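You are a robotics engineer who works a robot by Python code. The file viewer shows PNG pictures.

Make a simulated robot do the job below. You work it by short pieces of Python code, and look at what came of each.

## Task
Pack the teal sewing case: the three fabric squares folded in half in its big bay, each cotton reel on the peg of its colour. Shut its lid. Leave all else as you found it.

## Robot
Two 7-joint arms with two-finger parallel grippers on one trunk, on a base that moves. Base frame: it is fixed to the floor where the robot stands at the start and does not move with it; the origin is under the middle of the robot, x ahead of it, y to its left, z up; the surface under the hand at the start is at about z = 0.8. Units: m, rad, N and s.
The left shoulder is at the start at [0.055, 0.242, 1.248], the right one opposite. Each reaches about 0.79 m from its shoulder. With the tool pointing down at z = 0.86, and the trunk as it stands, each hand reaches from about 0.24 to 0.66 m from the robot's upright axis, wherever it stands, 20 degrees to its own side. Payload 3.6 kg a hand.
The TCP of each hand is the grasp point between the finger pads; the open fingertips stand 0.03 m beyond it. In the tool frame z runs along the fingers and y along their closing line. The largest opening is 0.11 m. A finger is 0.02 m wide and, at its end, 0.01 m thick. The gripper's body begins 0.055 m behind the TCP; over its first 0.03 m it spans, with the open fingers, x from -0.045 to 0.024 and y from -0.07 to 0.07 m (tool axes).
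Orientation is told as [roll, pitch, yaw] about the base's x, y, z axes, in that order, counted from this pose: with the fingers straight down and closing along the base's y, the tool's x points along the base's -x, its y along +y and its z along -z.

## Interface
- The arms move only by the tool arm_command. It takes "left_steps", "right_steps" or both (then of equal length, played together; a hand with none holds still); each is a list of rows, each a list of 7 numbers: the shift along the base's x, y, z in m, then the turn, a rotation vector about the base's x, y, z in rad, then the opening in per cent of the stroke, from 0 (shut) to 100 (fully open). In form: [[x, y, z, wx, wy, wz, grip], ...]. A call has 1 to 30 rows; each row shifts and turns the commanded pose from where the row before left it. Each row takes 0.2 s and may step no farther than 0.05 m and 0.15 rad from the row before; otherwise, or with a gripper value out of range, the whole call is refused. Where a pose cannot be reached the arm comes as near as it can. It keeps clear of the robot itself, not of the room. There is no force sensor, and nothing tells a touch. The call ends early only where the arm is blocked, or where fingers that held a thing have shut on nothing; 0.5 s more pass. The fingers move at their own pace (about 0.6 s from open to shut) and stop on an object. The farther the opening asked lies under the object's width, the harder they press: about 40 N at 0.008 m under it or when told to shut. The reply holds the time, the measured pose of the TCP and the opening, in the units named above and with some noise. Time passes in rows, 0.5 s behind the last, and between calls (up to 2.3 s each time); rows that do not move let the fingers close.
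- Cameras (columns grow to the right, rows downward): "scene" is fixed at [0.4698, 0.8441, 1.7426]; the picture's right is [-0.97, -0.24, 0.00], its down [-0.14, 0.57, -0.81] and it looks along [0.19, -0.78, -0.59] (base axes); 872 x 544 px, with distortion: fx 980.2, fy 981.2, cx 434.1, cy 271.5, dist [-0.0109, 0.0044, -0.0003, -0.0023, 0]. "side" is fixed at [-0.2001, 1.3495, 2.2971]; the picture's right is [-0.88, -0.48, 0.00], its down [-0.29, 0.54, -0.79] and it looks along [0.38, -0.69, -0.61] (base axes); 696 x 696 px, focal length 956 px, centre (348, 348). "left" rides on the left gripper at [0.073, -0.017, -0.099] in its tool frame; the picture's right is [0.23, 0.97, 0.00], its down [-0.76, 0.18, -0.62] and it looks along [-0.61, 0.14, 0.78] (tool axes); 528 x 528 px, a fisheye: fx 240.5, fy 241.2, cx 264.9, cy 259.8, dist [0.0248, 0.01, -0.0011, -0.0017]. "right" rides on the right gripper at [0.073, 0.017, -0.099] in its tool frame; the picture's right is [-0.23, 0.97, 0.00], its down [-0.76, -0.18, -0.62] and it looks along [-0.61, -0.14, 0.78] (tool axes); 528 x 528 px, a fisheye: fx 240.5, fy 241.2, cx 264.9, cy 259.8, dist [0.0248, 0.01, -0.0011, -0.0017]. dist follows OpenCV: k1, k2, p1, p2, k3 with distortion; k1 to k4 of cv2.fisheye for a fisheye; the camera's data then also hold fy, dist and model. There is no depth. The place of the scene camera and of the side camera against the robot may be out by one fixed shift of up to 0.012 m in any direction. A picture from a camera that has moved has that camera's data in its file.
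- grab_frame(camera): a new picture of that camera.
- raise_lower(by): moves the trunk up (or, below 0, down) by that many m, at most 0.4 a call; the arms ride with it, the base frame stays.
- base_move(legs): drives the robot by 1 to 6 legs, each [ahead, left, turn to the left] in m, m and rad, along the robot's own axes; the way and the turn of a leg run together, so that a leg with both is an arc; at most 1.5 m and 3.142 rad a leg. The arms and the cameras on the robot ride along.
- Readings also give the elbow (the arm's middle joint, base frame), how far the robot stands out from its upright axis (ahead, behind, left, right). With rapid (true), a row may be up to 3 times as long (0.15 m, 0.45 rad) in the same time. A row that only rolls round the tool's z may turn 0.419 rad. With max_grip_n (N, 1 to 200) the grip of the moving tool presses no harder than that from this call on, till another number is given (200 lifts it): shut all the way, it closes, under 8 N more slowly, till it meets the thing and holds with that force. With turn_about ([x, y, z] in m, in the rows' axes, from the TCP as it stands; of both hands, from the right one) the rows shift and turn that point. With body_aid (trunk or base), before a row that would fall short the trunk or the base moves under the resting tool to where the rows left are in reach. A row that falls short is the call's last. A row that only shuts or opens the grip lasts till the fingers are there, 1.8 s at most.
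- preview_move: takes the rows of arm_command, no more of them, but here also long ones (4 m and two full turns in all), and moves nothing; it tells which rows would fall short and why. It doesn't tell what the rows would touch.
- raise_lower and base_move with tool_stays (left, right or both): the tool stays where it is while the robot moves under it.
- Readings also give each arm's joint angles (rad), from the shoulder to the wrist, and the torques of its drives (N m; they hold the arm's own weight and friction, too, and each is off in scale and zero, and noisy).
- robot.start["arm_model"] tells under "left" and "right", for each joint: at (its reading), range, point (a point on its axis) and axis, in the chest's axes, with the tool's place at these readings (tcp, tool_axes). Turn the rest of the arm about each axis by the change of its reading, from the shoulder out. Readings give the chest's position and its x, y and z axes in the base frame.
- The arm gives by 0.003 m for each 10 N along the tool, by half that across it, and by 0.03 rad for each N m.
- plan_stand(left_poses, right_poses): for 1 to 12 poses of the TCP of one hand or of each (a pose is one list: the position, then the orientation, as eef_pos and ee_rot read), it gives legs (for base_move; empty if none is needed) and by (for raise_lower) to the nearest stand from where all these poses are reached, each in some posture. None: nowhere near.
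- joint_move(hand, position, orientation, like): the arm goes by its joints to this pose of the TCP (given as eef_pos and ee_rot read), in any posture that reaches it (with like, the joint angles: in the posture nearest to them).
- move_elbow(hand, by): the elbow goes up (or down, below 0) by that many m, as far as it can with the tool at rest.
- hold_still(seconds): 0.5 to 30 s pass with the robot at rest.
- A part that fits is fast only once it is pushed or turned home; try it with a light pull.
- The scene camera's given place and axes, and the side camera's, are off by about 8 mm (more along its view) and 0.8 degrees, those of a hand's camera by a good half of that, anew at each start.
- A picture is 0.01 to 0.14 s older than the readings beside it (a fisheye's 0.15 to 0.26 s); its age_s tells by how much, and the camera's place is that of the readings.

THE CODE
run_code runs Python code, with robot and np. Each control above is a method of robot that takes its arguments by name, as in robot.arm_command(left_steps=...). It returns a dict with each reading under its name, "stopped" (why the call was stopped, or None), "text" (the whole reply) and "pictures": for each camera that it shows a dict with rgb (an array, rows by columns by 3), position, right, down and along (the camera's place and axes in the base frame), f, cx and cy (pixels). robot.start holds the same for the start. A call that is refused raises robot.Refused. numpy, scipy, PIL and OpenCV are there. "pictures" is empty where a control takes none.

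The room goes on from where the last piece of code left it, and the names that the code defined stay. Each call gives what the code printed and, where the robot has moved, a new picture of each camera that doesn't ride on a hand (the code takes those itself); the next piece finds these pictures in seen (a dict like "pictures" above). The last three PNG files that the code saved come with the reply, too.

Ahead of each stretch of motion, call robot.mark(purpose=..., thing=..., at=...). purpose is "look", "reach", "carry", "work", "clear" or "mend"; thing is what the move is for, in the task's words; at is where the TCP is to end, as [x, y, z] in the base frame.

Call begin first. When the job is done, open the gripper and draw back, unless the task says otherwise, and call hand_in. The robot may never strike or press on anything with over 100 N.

Request:
begin()

```text
The code runs in /workdir/runs/start0.
clock: 0.0
left_eef_pos: [0.3677, 0.186, 1.117]
left_ee_rot: [-0.003, -0.004, 0.0]
left_finger_gap: 0.11
left_joint angles: [1.752, 0.864, -1.454, 2.211, -2.119, 2.066, -2.482]
left_joint torques: [12.94, -0.17, 6.19, -0.29, -0.03, -0.1, 0.06]
left_elbow: [0.2781, 0.46, 1.271]
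right_eef_pos: [0.3673, -0.19, 1.1319]
right_ee_rot: [-0.002, 0.004, -0.009]
right_finger_gap: 0.11
right_joint angles: [1.733, 0.862, -1.377, 2.197, -2.149, 2.169, -2.534]
right_joint torques: [14.59, 0.66, 7.03, 0.15, -0.01, 0.14, -0.16]
right_elbow: [0.2789, -0.4598, 1.268]
trunk travel left (down, up): [-0.363, 0.4]
robot x, y, heading: [0.0008, 0.003, 0.001]
stands out: [0.42, 0.28, 0.53, 0.52]
chest position: [0.0355, 0.0001, 1.2498]
chest axes: [[0.9953, 0.0, -0.0971], [0.0, 1.0, 0.0], [0.0971, 0.0, 0.9953]]
at 0 s; pictures: scene, side
```

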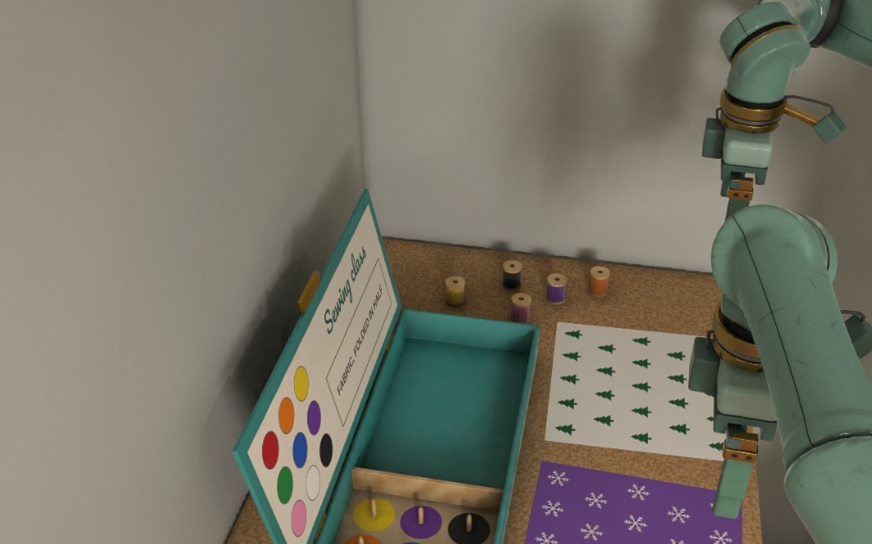

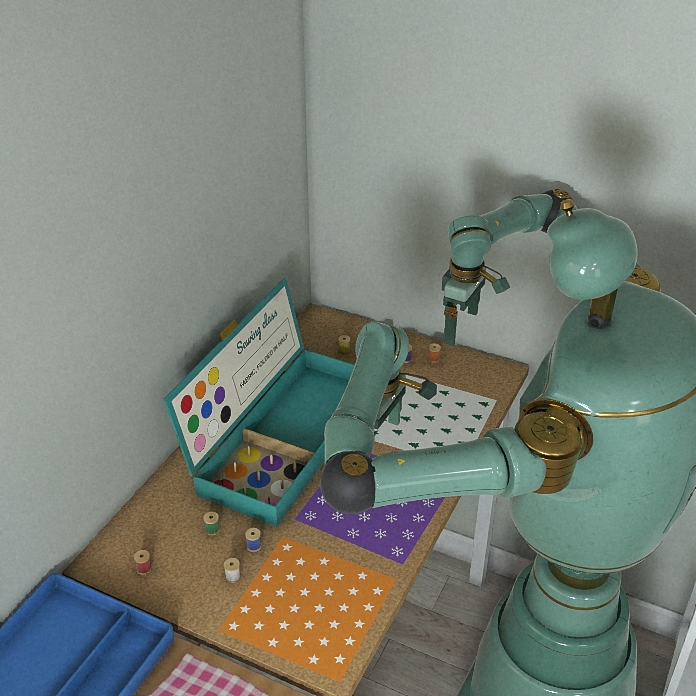

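```python
import numpy as np, cv2, json
from PIL import Image
print(robot.start.keys())
print({k:(v if k not in ('pictures','text') else None) for k,v in robot.start.items()})
P0={}
for c in ['scene','side','left','right']:
    r=robot.grab_frame(camera=c)
    p=r['pictures'][c]
    P0[c]=p
    print(c,{k:v for k,v in p.items() if k!='rgb'})
def save(name,img,scale=1,crop=None):
    im=Image.fromarray(np.ascontiguousarray(img).astype(np.uint8))
    if crop: im=im.crop(crop)
    if scale!=1: im=im.resize((int(im.width*scale),int(im.height*scale)),Image.BICUBIC)
    im.save(name)
save('l.png',P0['left']['rgb'],2)
save('r.png',P0['right']['rgb'],2)
save('s.png',P0['side']['rgb'],2.5,(0,250,560,696))
```

```text
dict_keys(['stopped', 'text', 'clock', 'left_eef_pos', 'left_ee_rot', 'left_finger_gap', 'left_joint angles', 'left_joint torques', 'left_elbow', 'right_eef_pos', 'right_ee_rot', 'right_finger_gap', 'right_joint angles', 'right_joint torques', 'right_elbow', 'trunk travel left (down, up)', 'robot x, y, heading', 'stands out', 'chest position', 'chest axes', 'pictures', 'arm_model'])
{'stopped': None, 'text': None, 'clock': 0.0, 'left_eef_pos': [0.3677, 0.186, 1.117], 'left_ee_rot': [-0.003, -0.004, 0.0], 'left_finger_gap': 0.11, 'left_joint angles': [1.752, 0.864, -1.454, 2.211, -2.119, 2.066, -2.482], 'left_joint torques': [12.94, -0.17, 6.19, -0.29, -0.03, -0.1, 0.06], 'left_elbow': [0.2781, 0.46, 1.271], 'right_eef_pos': [0.3673, -0.19, 1.1319], 'right_ee_rot': [-0.002, 0.004, -0.009], 'right_finger_gap': 0.11, 'right_joint angles': [1.733, 0.862, -1.377, 2.197, -2.149, 2.169, -2.534], 'right_joint torques': [14.59, 0.66, 7.03, 0.15, -0.01, 0.14, -0.16], 'right_elbow': [0.2789, -0.4598, 1.268], 'trunk travel left (down, up)': [-0.363, 0.4], 'robot x, y, heading':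 [0.0008, 0.003, 0.001], 'stands out': [0.42, 0.28, 0.53, 0.52], 'chest position': [0.0355, 0.0001, 1.2498], 'chest axes': [[0.9953, 0.0, -0.0971], [0.0, 1.0, 0.0], [0.0971, 0.0, 0.9953]], 'pictures': None, 'arm_model': {'left': {'at': [1.75301, 0.86464, -1.45386, 2.21186, -2.11796, 2.06699, -2.48151], 'range': [[-1.15192, 2.96706], [-0.40143, 2.56563], [-2.56563, 2.56563], [0.03491, 2.51327], [-2.86234, 2.86234], [-2.86234, 2.86234], [-3.00197, 3.00197]], 'point': [[0.0194, 0.1737, 0.0002], [0.0194, 0.2417, 0.0002], [0.0791, 0.3129, 0.0113], [0.2395, 0.4603, 0.0444], [0.2852, 0.3773, 0.0636], [0.3238, 0.187, 0.0894], [0.3293, 0.1868, 0.0346]], 'axis': [[0.0, -1.0, 0.0], [-0.1817, 0.0, 0.9833], [-0.6381, -0.7609, -0.1179], [0.2677, -0.0757, -0.9605], [-0.197, 0.9716, -0.1314], [0.4783, 0.686, 0.5483], [-0.1009, 0.0042, 0.9949]], 'slides': [False, False, False, False, False, False, False], 'tcp': [0.3429, 0.1862, -0.0997], 'tool_axes': [[-0.9949, 0.0003, -0.1009], [0.0007, 1.0, -0.0042], [0.1009, -0.0042, -0.9949]]}, 'right': {'at': [1.73224, 0.86167, -1.37706, 2.19772, -2.14798, 2.16927, -2.53492], 'range': [[-1.15192, 2.96706], [-0.40143, 2.56563], [-2.56563, 2.56563], [0.03491, 2.51327], [-2.86234, 2.86234], [-2.86234, 2.86234], [-3.00197, 3.00197]], 'point': [[0.0194, -0.1737, 0.0002], [0.0194, -0.2417, 0.0002], [0.0796, -0.3127, 0.01], [0.2404, -0.4599, 0.042], [0.2854, -0.3781, 0.0673], [0.3233, -0.1896, 0.1044], [0.3285, -0.1897, 0.0496]], 'axis': [[0.0, -1.0, 0.0], [0.1612, 0.0, -0.9869], [0.6426, -0.7589, 0.105], [-0.3024, -0.1254, 0.9449], [0.1931, 0.9627, 0.1896], [-0.4379, 0.7148, -0.5453], [0.0944, -0.0019, -0.9955]], 'slides': [False, False, False, False, False, False, False], 'tcp': [0.3412, -0.19, -0.0848], 'tool_axes': [[-0.9955, 0.0088, -0.0945], [0.009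, 1.0, -0.0011], [0.0944, -0.0019, -0.9955]]}}}
scene {'position': array([0.4698, 0.8441, 1.7426]), 'right': array([-0.9711, -0.2386,  0.    ]), 'down': array([-0.1408,  0.573 , -0.8074]), 'along': array([ 0.1926, -0.7841, -0.59  ]), 'f': 980.2, 'cx': 434.1, 'cy': 271.5, 'fy': 981.2, 'dist': array([-0.0109,  0.0044, -0.0003, -0.0023,  0.    ]), 'model': 'radial', 'age_s': 0.069}
side {'position': array([-0.2001,  1.3495,  2.2971]), 'right': array([-0.8781, -0.4785,  0.    ]), 'down': array([-0.2938,  0.5391, -0.7894]), 'along': array([ 0.3777, -0.6931, -0.6139]), 'f': 956.1, 'cx': 348.0, 'cy': 348.0, 'age_s': 0.084}
left {'position': array([0.294 , 0.1706, 1.2151]), 'right': array([-0.2279,  0.9737, -0.0035]), 'down': array([0.7599, 0.1801, 0.6246]), 'along': array([ 0.6088,  0.1397, -0.7809]), 'f': 240.5, 'cx': 264.9, 'cy': 259.8, 'fy': 241.2, 'dist': array([ 0.0248,  0.01  , -0.0011, -0.0017]), 'model': 'fisheye', 'age_s': 0.163}
right {'position': array([ 0.2944, -0.1726,  1.2311]), 'right': array([ 0.2348,  0.972 , -0.0017]), 'down': array([ 0.7628, -0.1832,  0.6203]), 'along': array([ 0.6026, -0.1469, -0.7844]), 'f': 240.5, 'cx': 264.9, 'cy': 259.8, 'fy': 241.2, 'dist': array([ 0.0248,  0.01  , -0.0011, -0.0017]), 'model': 'fisheye', 'age_s': 0.239}
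at 0 s; pictures: l.png, r.png, s.png
```

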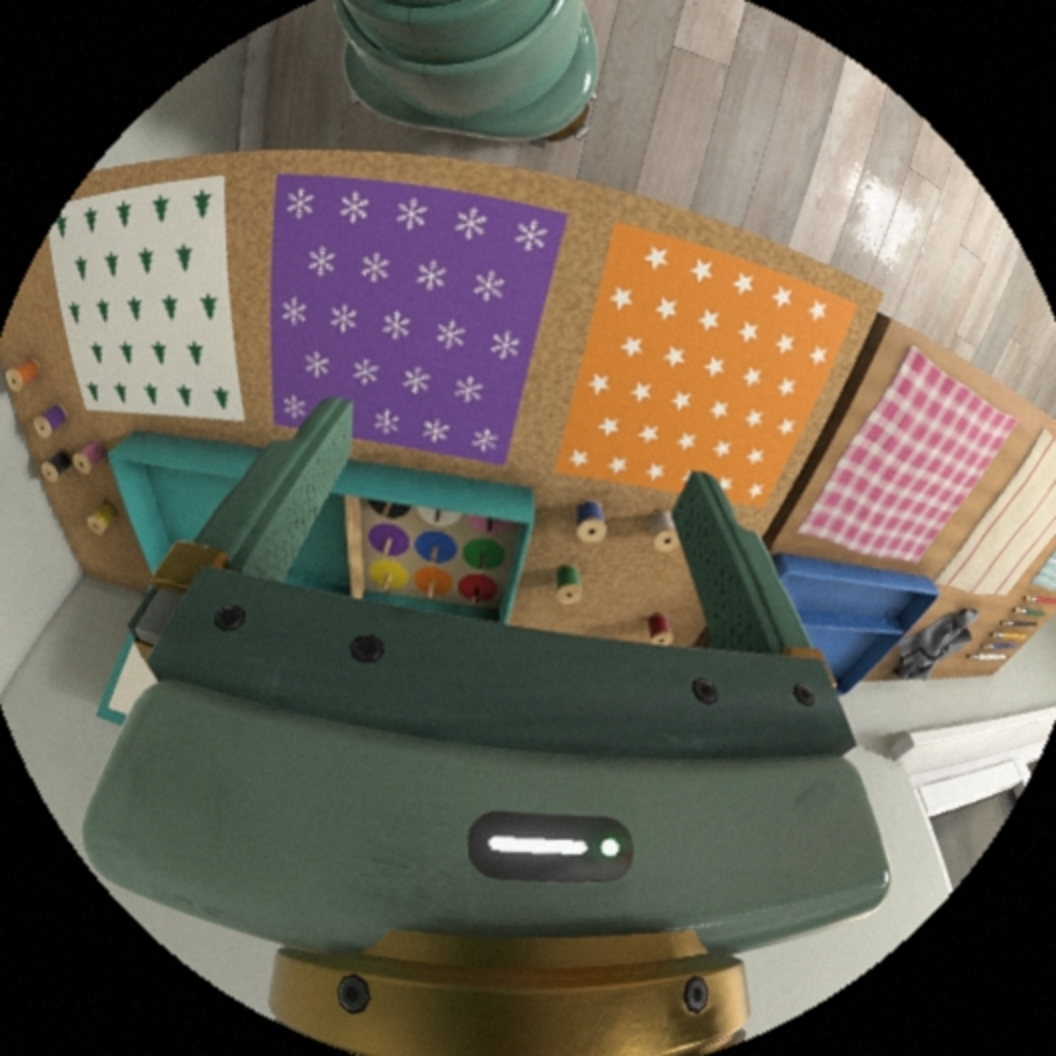

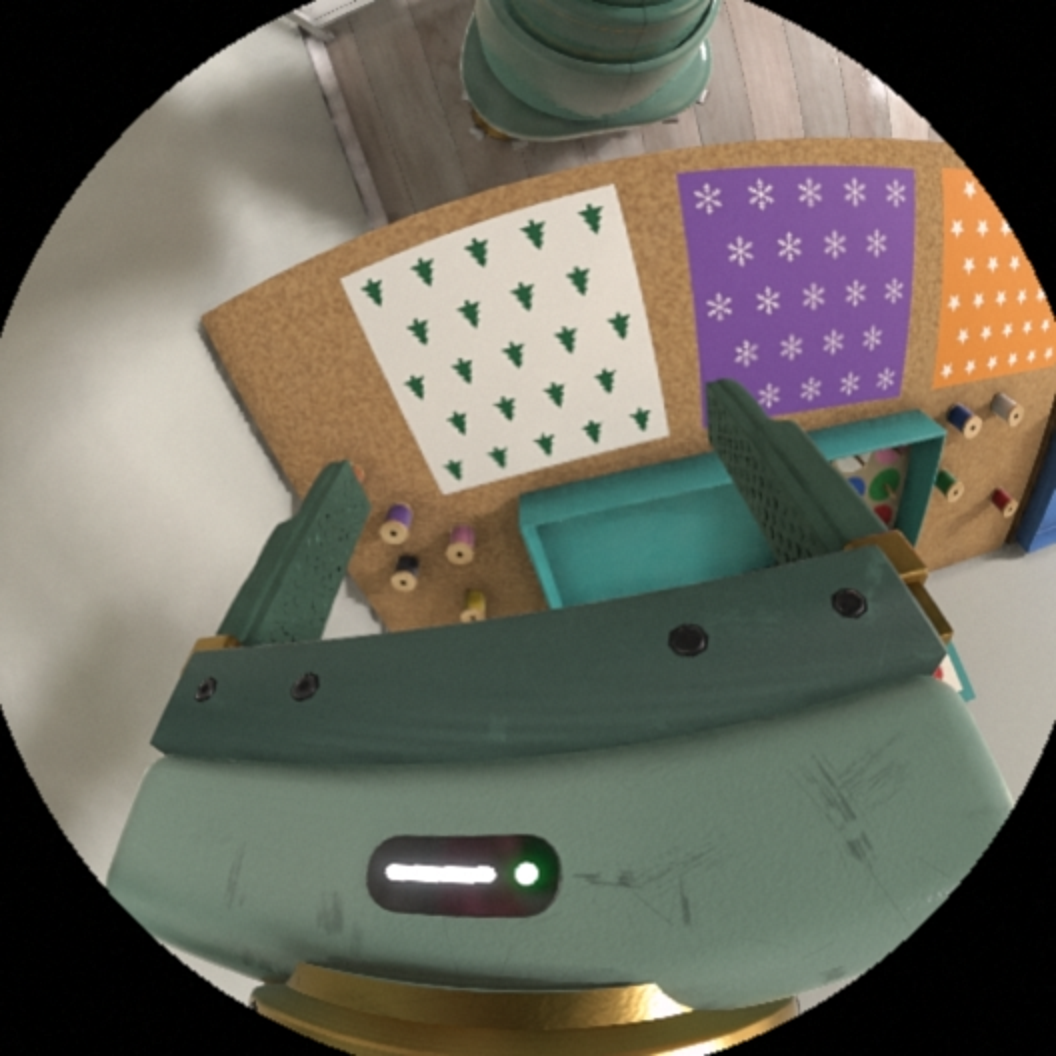

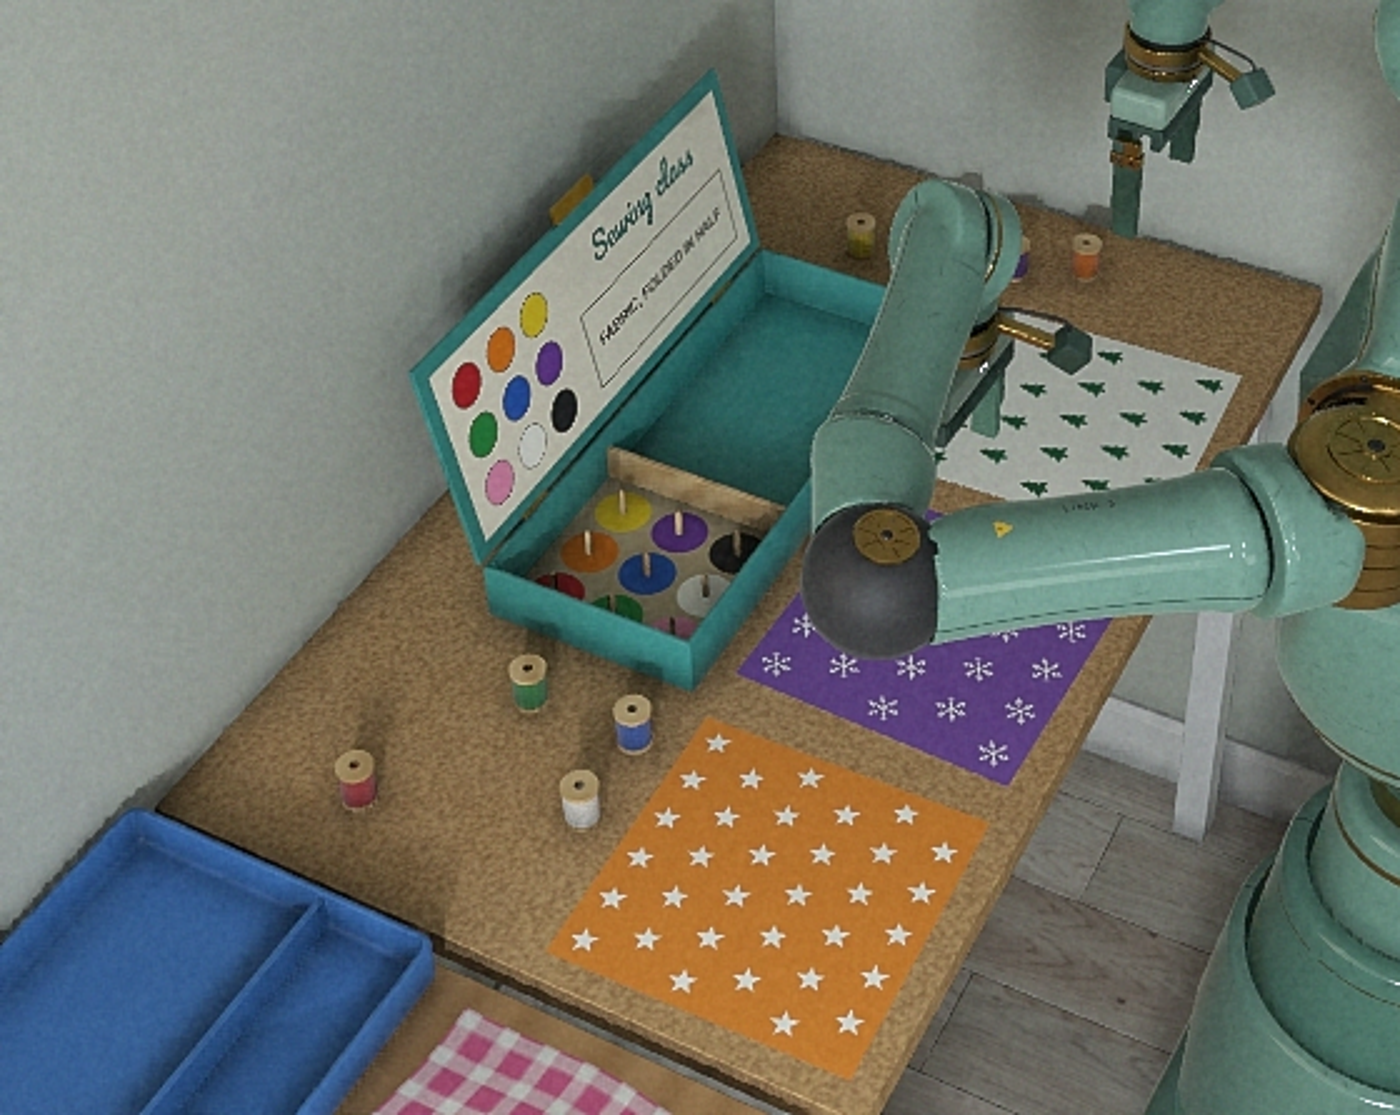

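```python
import time
from scipy.spatial.transform import Rotation as Rot
from scipy.optimize import least_squares
def camR(p): return np.array([p['right'],p['down'],p['along']],float)  # rows
def K(p): return np.array([[p['f'],0,p['cx']],[0,p.get('fy',p['f']),p['cy']],[0,0,1.]])
def proj(p,X):
    X=np.atleast_2d(np.array(X,float))
    Xc=(X-p['position'])@camR(p).T
    m=p.get('model')
    fx=p['f'];fy=p.get('fy',fx)
    if m=='fisheye':
        r=np.hypot(Xc[:,0],Xc[:,1]); th=np.arctan2(r,Xc[:,2]); k=p['dist']
        td=th*(1+k[0]*th**2+k[1]*th**4+k[2]*th**6+k[3]*th**8)
        s=td/np.maximum(r,1e-12)
        return np.c_[fx*s*Xc[:,0]+p['cx'],fy*s*Xc[:,1]+p['cy']]
    x=Xc[:,0]/Xc[:,2];y=Xc[:,1]/Xc[:,2]
    if m=='radial':
        k1,k2,p1,p2,k3=p['dist']; r2=x*x+y*y; d=1+k1*r2+k2*r2**2+k3*r2**3
        x,y=x*d+2*p1*x*y+p2*(r2+2*x*x), y*d+p1*(r2+2*y*y)+2*p2*x*y
    return np.c_[fx*x+p['cx'],fy*y+p['cy']]
def ray(p,uv):
    u,v=uv; fx=p['f'];fy=p.get('fy',fx); m=p.get('model')
    x=(u-p['cx'])/fx;y=(v-p['cy'])/fy
    if m=='fisheye':
        td=np.hypot(x,y);th=td;k=p['dist']
        for i in range(20):
            th=td/(1+k[0]*th**2+k[1]*th**4+k[2]*th**6+k[3]*th**8)
        d=np.array([np.sin(th)*x/max(td,1e-12),np.sin(th)*y/max(td,1e-12),np.cos(th)])
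    else:
        if m=='radial':
            x,y=cv2.undistortPoints(np.array([[[u,v]]],float),K(p),np.array(p['dist'],float))[0,0]
        d=np.array([x,y,1.])
    d=camR(p).T@d
    return d/np.linalg.norm(d)
def onz(p,uv,z):
    d=ray(p,uv);o=np.array(p['position']);return o+d*(z-o[2])/d[2]
def tri(obs):
    A=np.zeros((3,3));b=np.zeros(3)
    for p,uv in obs:
        d=ray(p,uv);M=np.eye(3)-np.outer(d,d);A+=M;b+=M@np.array(p['position'])
    X=np.linalg.solve(A,b)
    return X,[np.round(proj(p,X)[0]-uv,1).tolist() for p,uv in obs]
def ortho(p,z,x0,x1,y0,y1,res=0.001,grid=0.05,name=None):
    # image: up=+x, left=+y
    xs=np.arange(x1,x0,-res);ys=np.arange(y1,y0,-res)
    X,Y=np.meshgrid(xs,ys,indexing='ij')
    uv=proj(p,np.c_[X.ravel(),Y.ravel(),np.full(X.size,z)]).astype(np.float32)
    im=cv2.remap(np.ascontiguousarray(p['rgb']),uv[:,0].reshape(X.shape),uv[:,1].reshape(X.shape),cv2.INTER_CUBIC)
    if grid:
        ov=im.copy()
        for x in np.arange(np.ceil(x0/grid)*grid,x1,grid):
            r=int(round((x1-x)/res));cv2.line(ov,(0,r),(im.shape[1],r),(255,255,255),1)
        for y in np.arange(np.ceil(y0/grid)*grid,y1,grid):
            c=int(round((y1-y)/res));cv2.line(ov,(c,0),(c,im.shape[0]),(255,255,255),1)
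        im=cv2.addWeighted(im,0.7,ov,0.3,0)
        for x in np.arange(np.ceil(x0/grid)*grid,x1,grid):
            r=int(round((x1-x)/res));cv2.putText(im,'%.2f'%x,(0,r-2),cv2.FONT_HERSHEY_SIMPLEX,0.4,(255,255,0),1)
        for y in np.arange(np.ceil(y0/grid)*grid,y1,grid):
            c=int(round((y1-y)/res));cv2.putText(im,'%.2f'%y,(c+1,10),cv2.FONT_HERSHEY_SIMPLEX,0.4,(255,255,0),1)
    if name: save(name,im)
    return im
def avg(c,n=6):
    ps=[robot.grab_frame(camera=c)['pictures'][c] for i in range(n)]
    p=dict(ps[-1]);p['rgb']=np.mean([q['rgb'].astype(float) for q in ps],0).round().astype(np.uint8)
    for k in ['position','right','down','along']: p[k]=np.mean([q[k] for q in ps],0)
    return p
def zoom(p,box,s,name=None,step=10):
    x0,y0,x1,y1=box
    M=np.array([[s,0,-x0*s],[0,s,-y0*s]],float)
    im=cv2.warpAffine(np.ascontiguousarray(p['rgb']),M,(int((x1-x0)*s),int((y1-y0)*s)),flags=cv2.INTER_CUBIC)
    if step:
        for x in range(int(np.ceil(x0/step)*step),int(x1),step):
            cv2.line(im,(int((x-x0)*s),0),(int((x-x0)*s),6),(255,255,0),1)
            if x%(step*2)==0: cv2.putText(im,str(x),(int((x-x0)*s)-10,18),cv2.FONT_HERSHEY_SIMPLEX,0.4,(255,255,0),1)
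        for y in range(int(np.ceil(y0/step)*step),int(y1),step):
            cv2.line(im,(0,int((y-y0)*s)),(6,int((y-y0)*s)),(255,255,0),1)
            if y%(step*2)==0: cv2.putText(im,str(y),(8,int((y-y0)*s)+4),cv2.FONT_HERSHEY_SIMPLEX,0.4,(255,255,0),1)
    if name: save(name,im)
    return im
np.set_printoptions(precision=4,suppress=True)
t=time.time()
A0={c:avg(c,5) for c in P0}
print(time.time()-t)
print(robot.grab_frame(camera='side')['text'])
ortho(A0['left'],0.8,0.2,0.95,-0.65,0.75,name='l.png')
ortho(A0['right'],0.8,0.2,0.95,-0.65,0.75,name='r.png')
ortho(A0['side'],0.8,0.2,0.95,-0.65,0.75,name='s.png');
```

```text
12.42710828781128
taken
at 0 s; pictures: l.png, r.png, s.png
```

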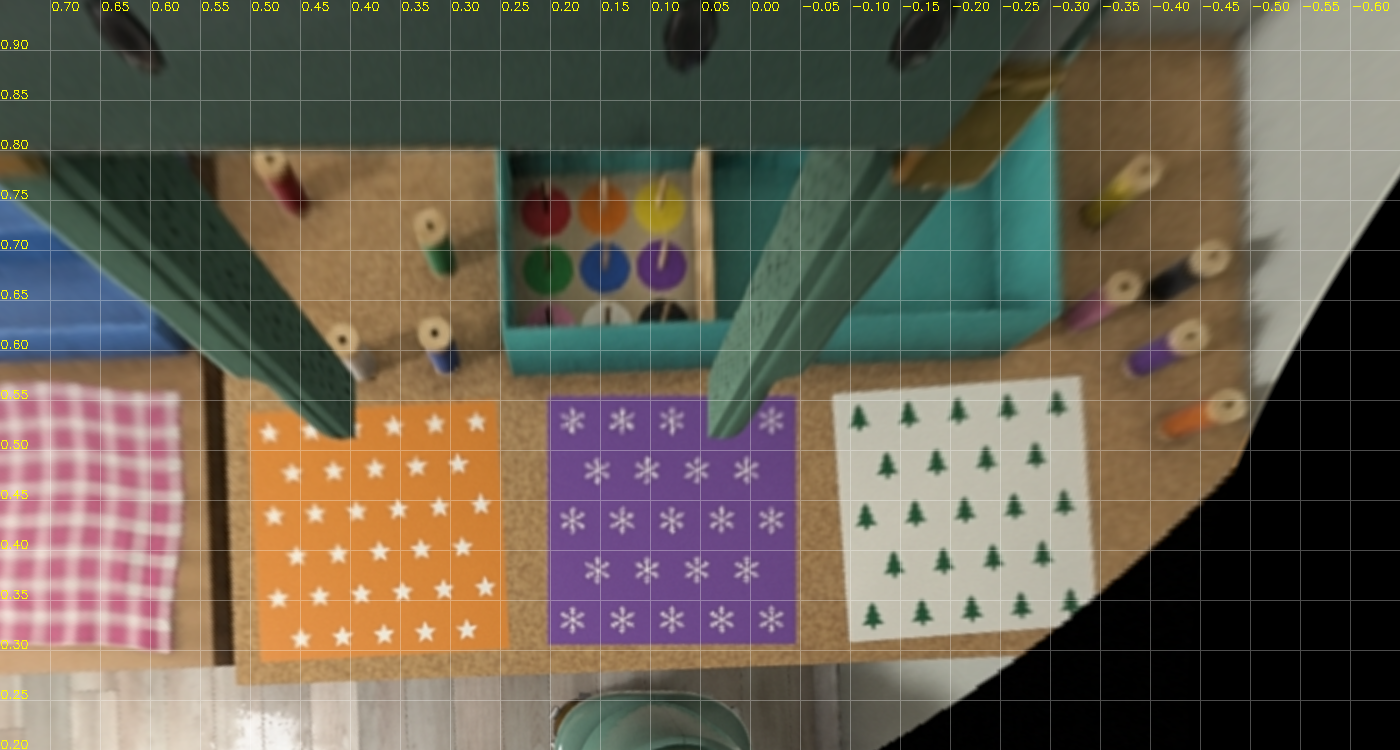

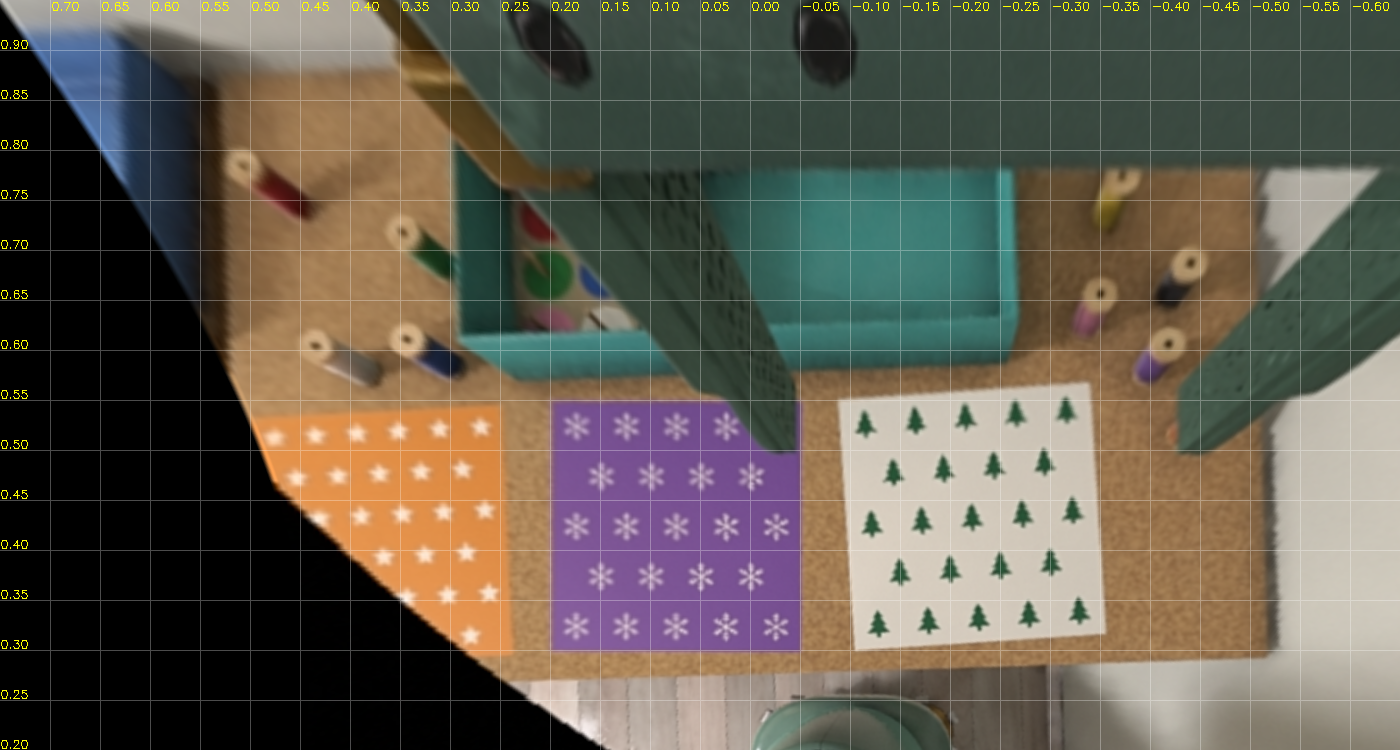

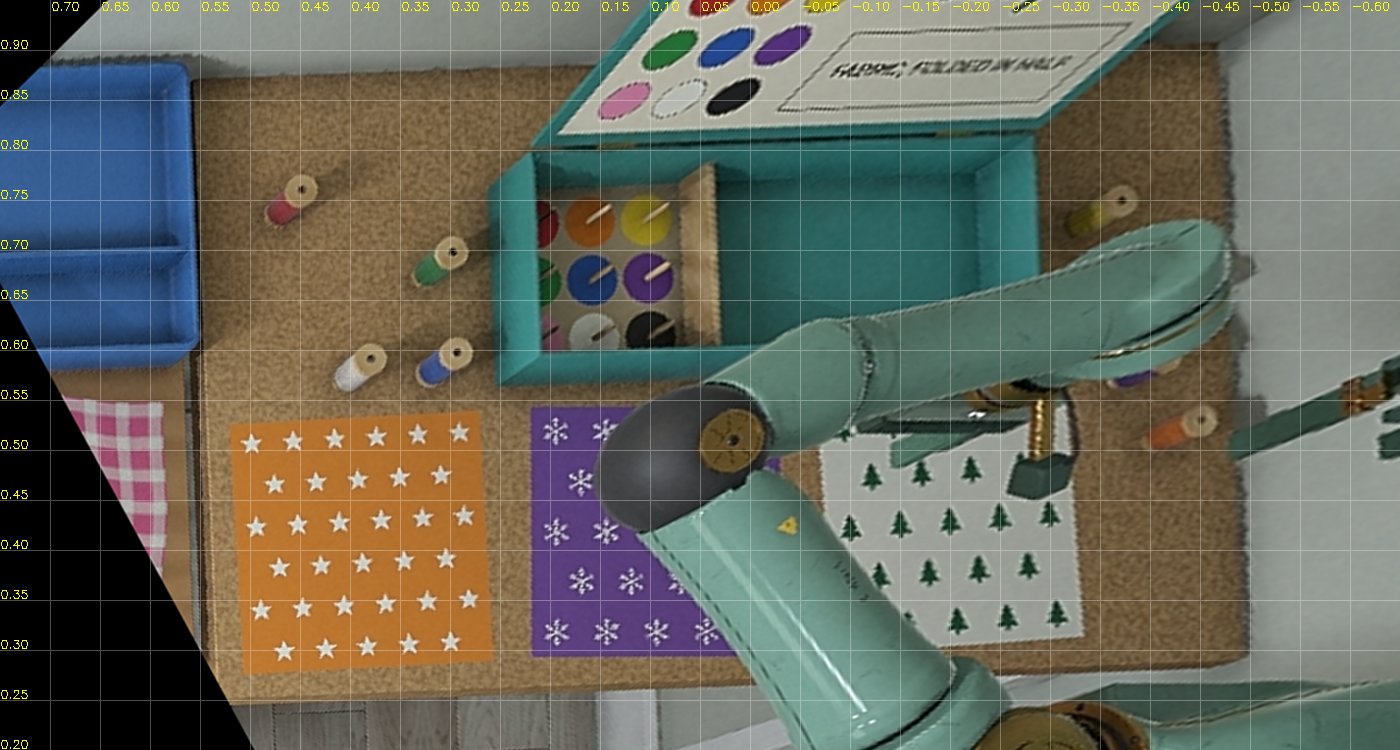

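```python
zoom(A0['scene'],(420,245,640,345),6,'a.png')
zoom(A0['scene'],(300,440,540,544),5.5,'b.png')
zoom(A0['side'],(125,410,325,600),6,'c.png')
for x in [0.6,0.68,0.75]:
    print(x,robot.plan_stand(left_poses=[[x,0.15,0.86,0,0,0]]))
print(robot.plan_stand(right_poses=[[0.75,-0.35,0.85,0,0,0]]))
print(robot.plan_stand(left_poses=[[0.74,0.46,0.85,0,0,0]]))
print(robot.preview_move(left_steps=[[0.37,0,-0.25,0,0,0,50]]))
```

```text
0.6 {'stopped': None, 'text': 'legs: []\nby: -0.2', 'legs': [], 'by': -0.2, 'pictures': {}}
0.68 {'stopped': None, 'text': 'legs: [[0.15, 0.0, 0.0]]\nby: -0.1', 'legs': [[0.15, 0.0, 0.0]], 'by': -0.1, 'pictures': {}}
0.75 {'stopped': None, 'text': 'legs: [[0.15, 0.0, 0.0], [0.0, 0.0, -0.262]]\nby: -0.1', 'legs': [[0.15, 0.0, 0.0], [0.0, 0.0, -0.262]], 'by': -0.1, 'pictures': {}}
{'stopped': None, 'text': 'legs: [[0.15, -0.075, 0.0], [0.0, 0.0, 0.262]]\nby: -0.1', 'legs': [[0.15, -0.075, 0.0], [0.0, 0.0, 0.262]], 'by': -0.1, 'pictures': {}}
{'stopped': None, 'text': 'legs: [[0.15, 0.15, 0.0], [0.0, 0.0, -0.262]]\nby: -0.1', 'legs': [[0.15, 0.15, 0.0], [0.0, 0.0, -0.262]], 'by': -0.1, 'pictures': {}}
{'stopped': None, 'text': 'left hand would fall short: row 1 (row 1: joint 7 at its end (1 is at the shoulder); short by 0.154 m and 0.0 rad; the last pose is in reach with the trunk moved by -0.25 m; with body_aid the robot looks for a place from which the rows are in reach)', 'left hand would fall short': 'row 1 (row 1: joint 7 at its end (1 is at the shoulder); short by 0.154 m and 0.0 rad; the last pose is in reach with the trunk moved by -0.25 m; with body_aid the robot looks for a place from which the rows are in reach)', 'pictures': {}}
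at 0 s; pictures: scene, side, a.png, b.png, c.png
```

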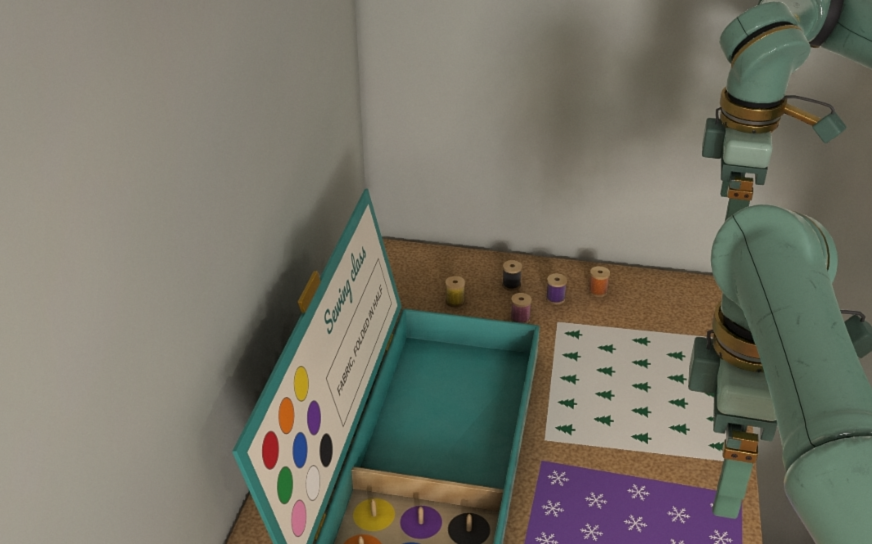

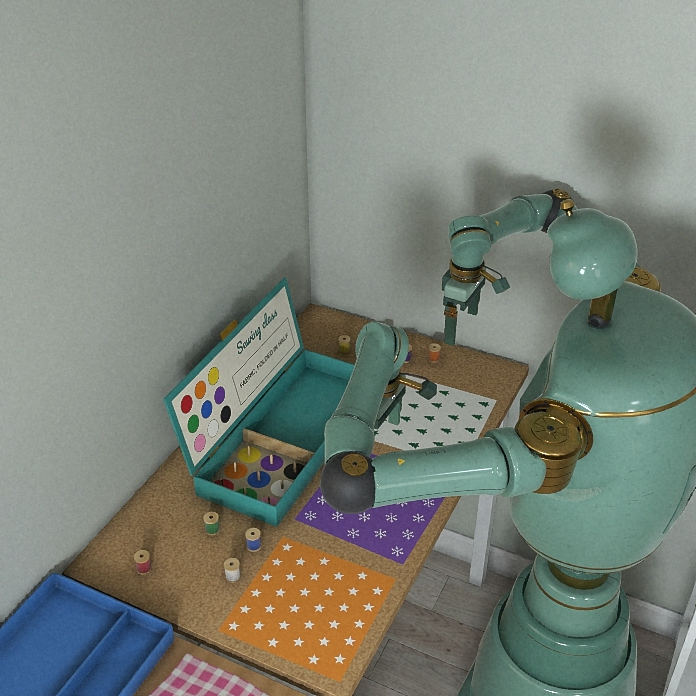

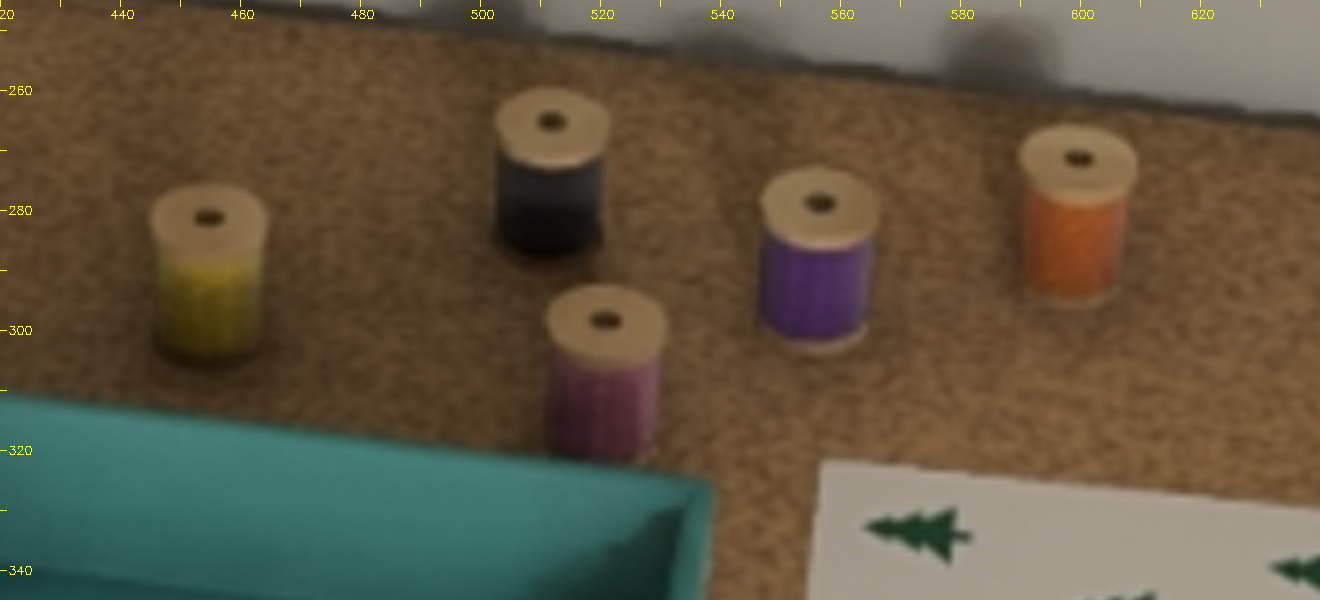

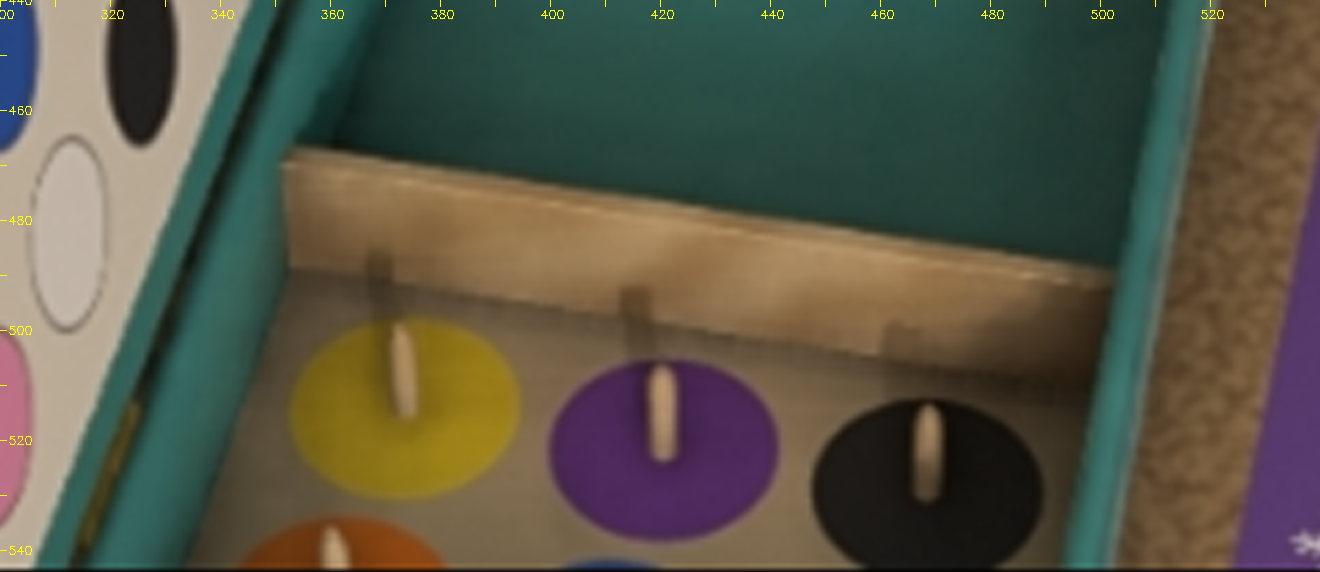

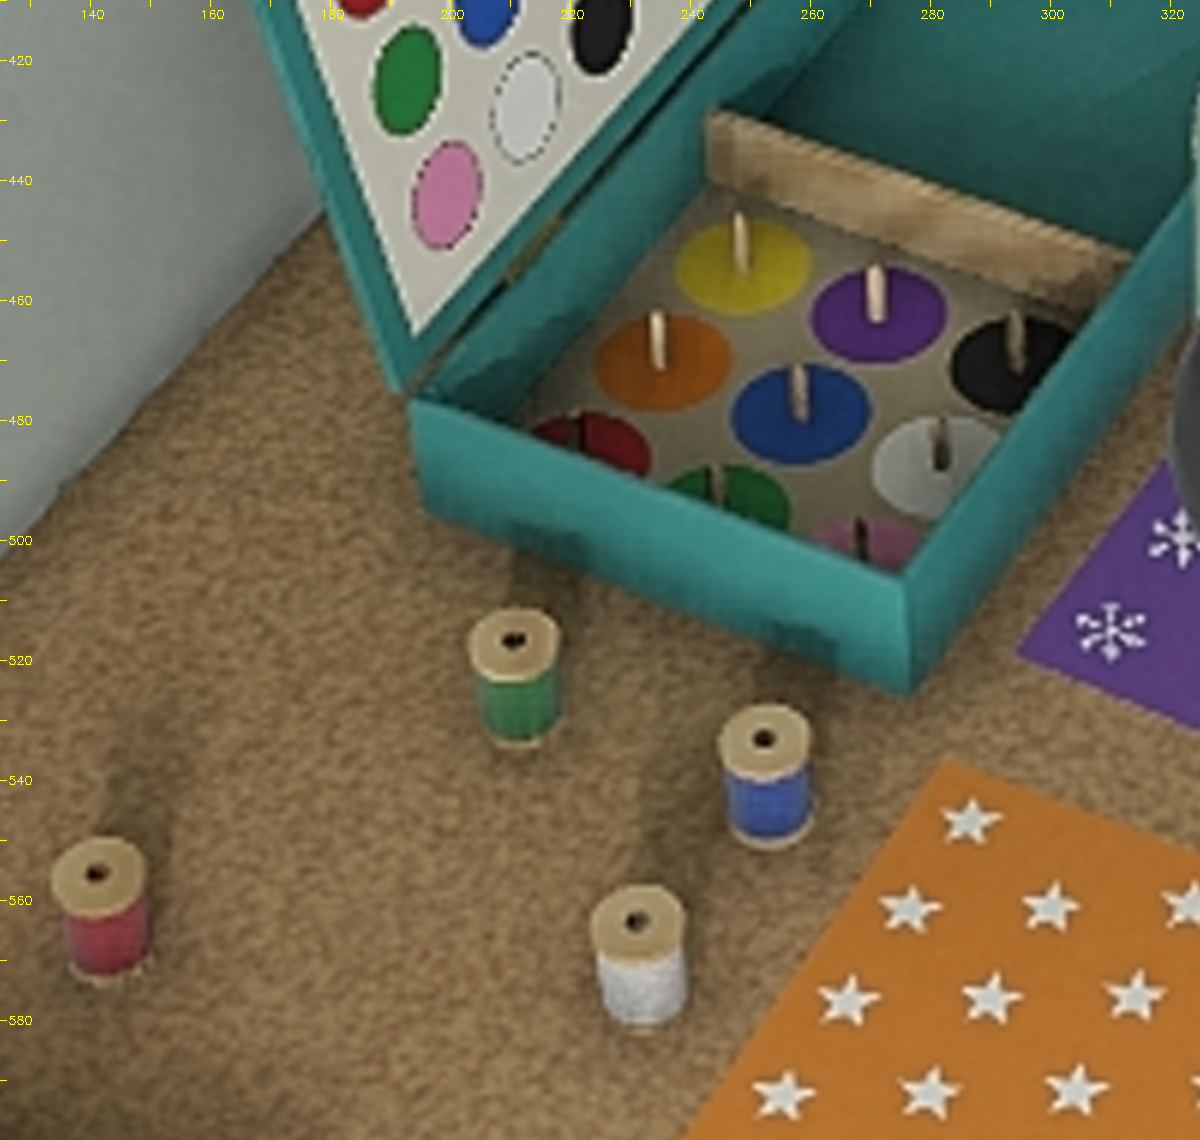

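```python
from scipy import ndimage as ndi
def blobs(p,z,box,kind,res=0.0005):
    x0,x1,y0,y1=box
    im=ortho(p,z,x0,x1,y0,y1,res=res,grid=0).astype(float)
    if kind=='tree': f=-im[...,0]
    elif kind=='star': f=im[...,2]
    else: f=im[...,1]
    bg=ndi.median_filter(f[::4,::4],size=25); bg=cv2.resize(bg,(f.shape[1],f.shape[0]))
    d=np.clip(f-bg,0,None)
    s=ndi.gaussian_filter(d,0.005/res)
    mx=(s==ndi.maximum_filter(s,size=int(0.03/res)))&(s>10)
    out=[]
    rr,cc=np.mgrid[:f.shape[0],:f.shape[1]]
    for r,c in zip(*np.nonzero(mx)):
        R=0.019/res
        ok=True
        for it in range(3):
            m=((rr-r)**2+(cc-c)**2<R*R); w=np.clip(d-0.15*d[m].max(),0,None)*m
            r=(w*rr).sum()/w.sum(); c=(w*cc).sum()/w.sum()
        ring=((rr-r)**2+(cc-c)**2<(R*1.08)**2)&((rr-r)**2+(cc-c)**2>(R*0.95)**2)
        q=np.abs(f-bg)[ring].max()/d[m].max()
        X=np.array([x1-r*res,y1-c*res,z])
        out.append((X,proj(p,X)[0],q))
    return out
boxes={'star':(0.27,0.56,0.23,0.53),'snow':(0.28,0.57,-0.07,0.23),'tree':(0.28,0.59,-0.37,-0.06)}
B={}
for c in A0:
    for k,b in boxes.items():
        B[c,k]=[o for o in blobs(A0[c],0.8,b,k) if o[2]<0.3]
        print(c,k,len(B[c,k]))
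ims=[]
for c in A0:
    im=ortho(A0[c],0.8,0.25,0.6,-0.4,0.56,grid=0)
    for k in boxes:
        for X,uv,q in B[c,k]:
            cv2.circle(im,(int((0.56-X[1])*1000),int((0.6-X[0])*1000)),3,(255,0,0),-1)
    ims.append(im)
save('a.png',np.vstack(ims))
```

```text
scene star 0
scene snow 11
scene tree 15
side star 33
side snow 13
side tree 11
left star 33
left snow 16
left tree 20
right star 23
right snow 16
right tree 21
at 0 s; pictures: a.png
```

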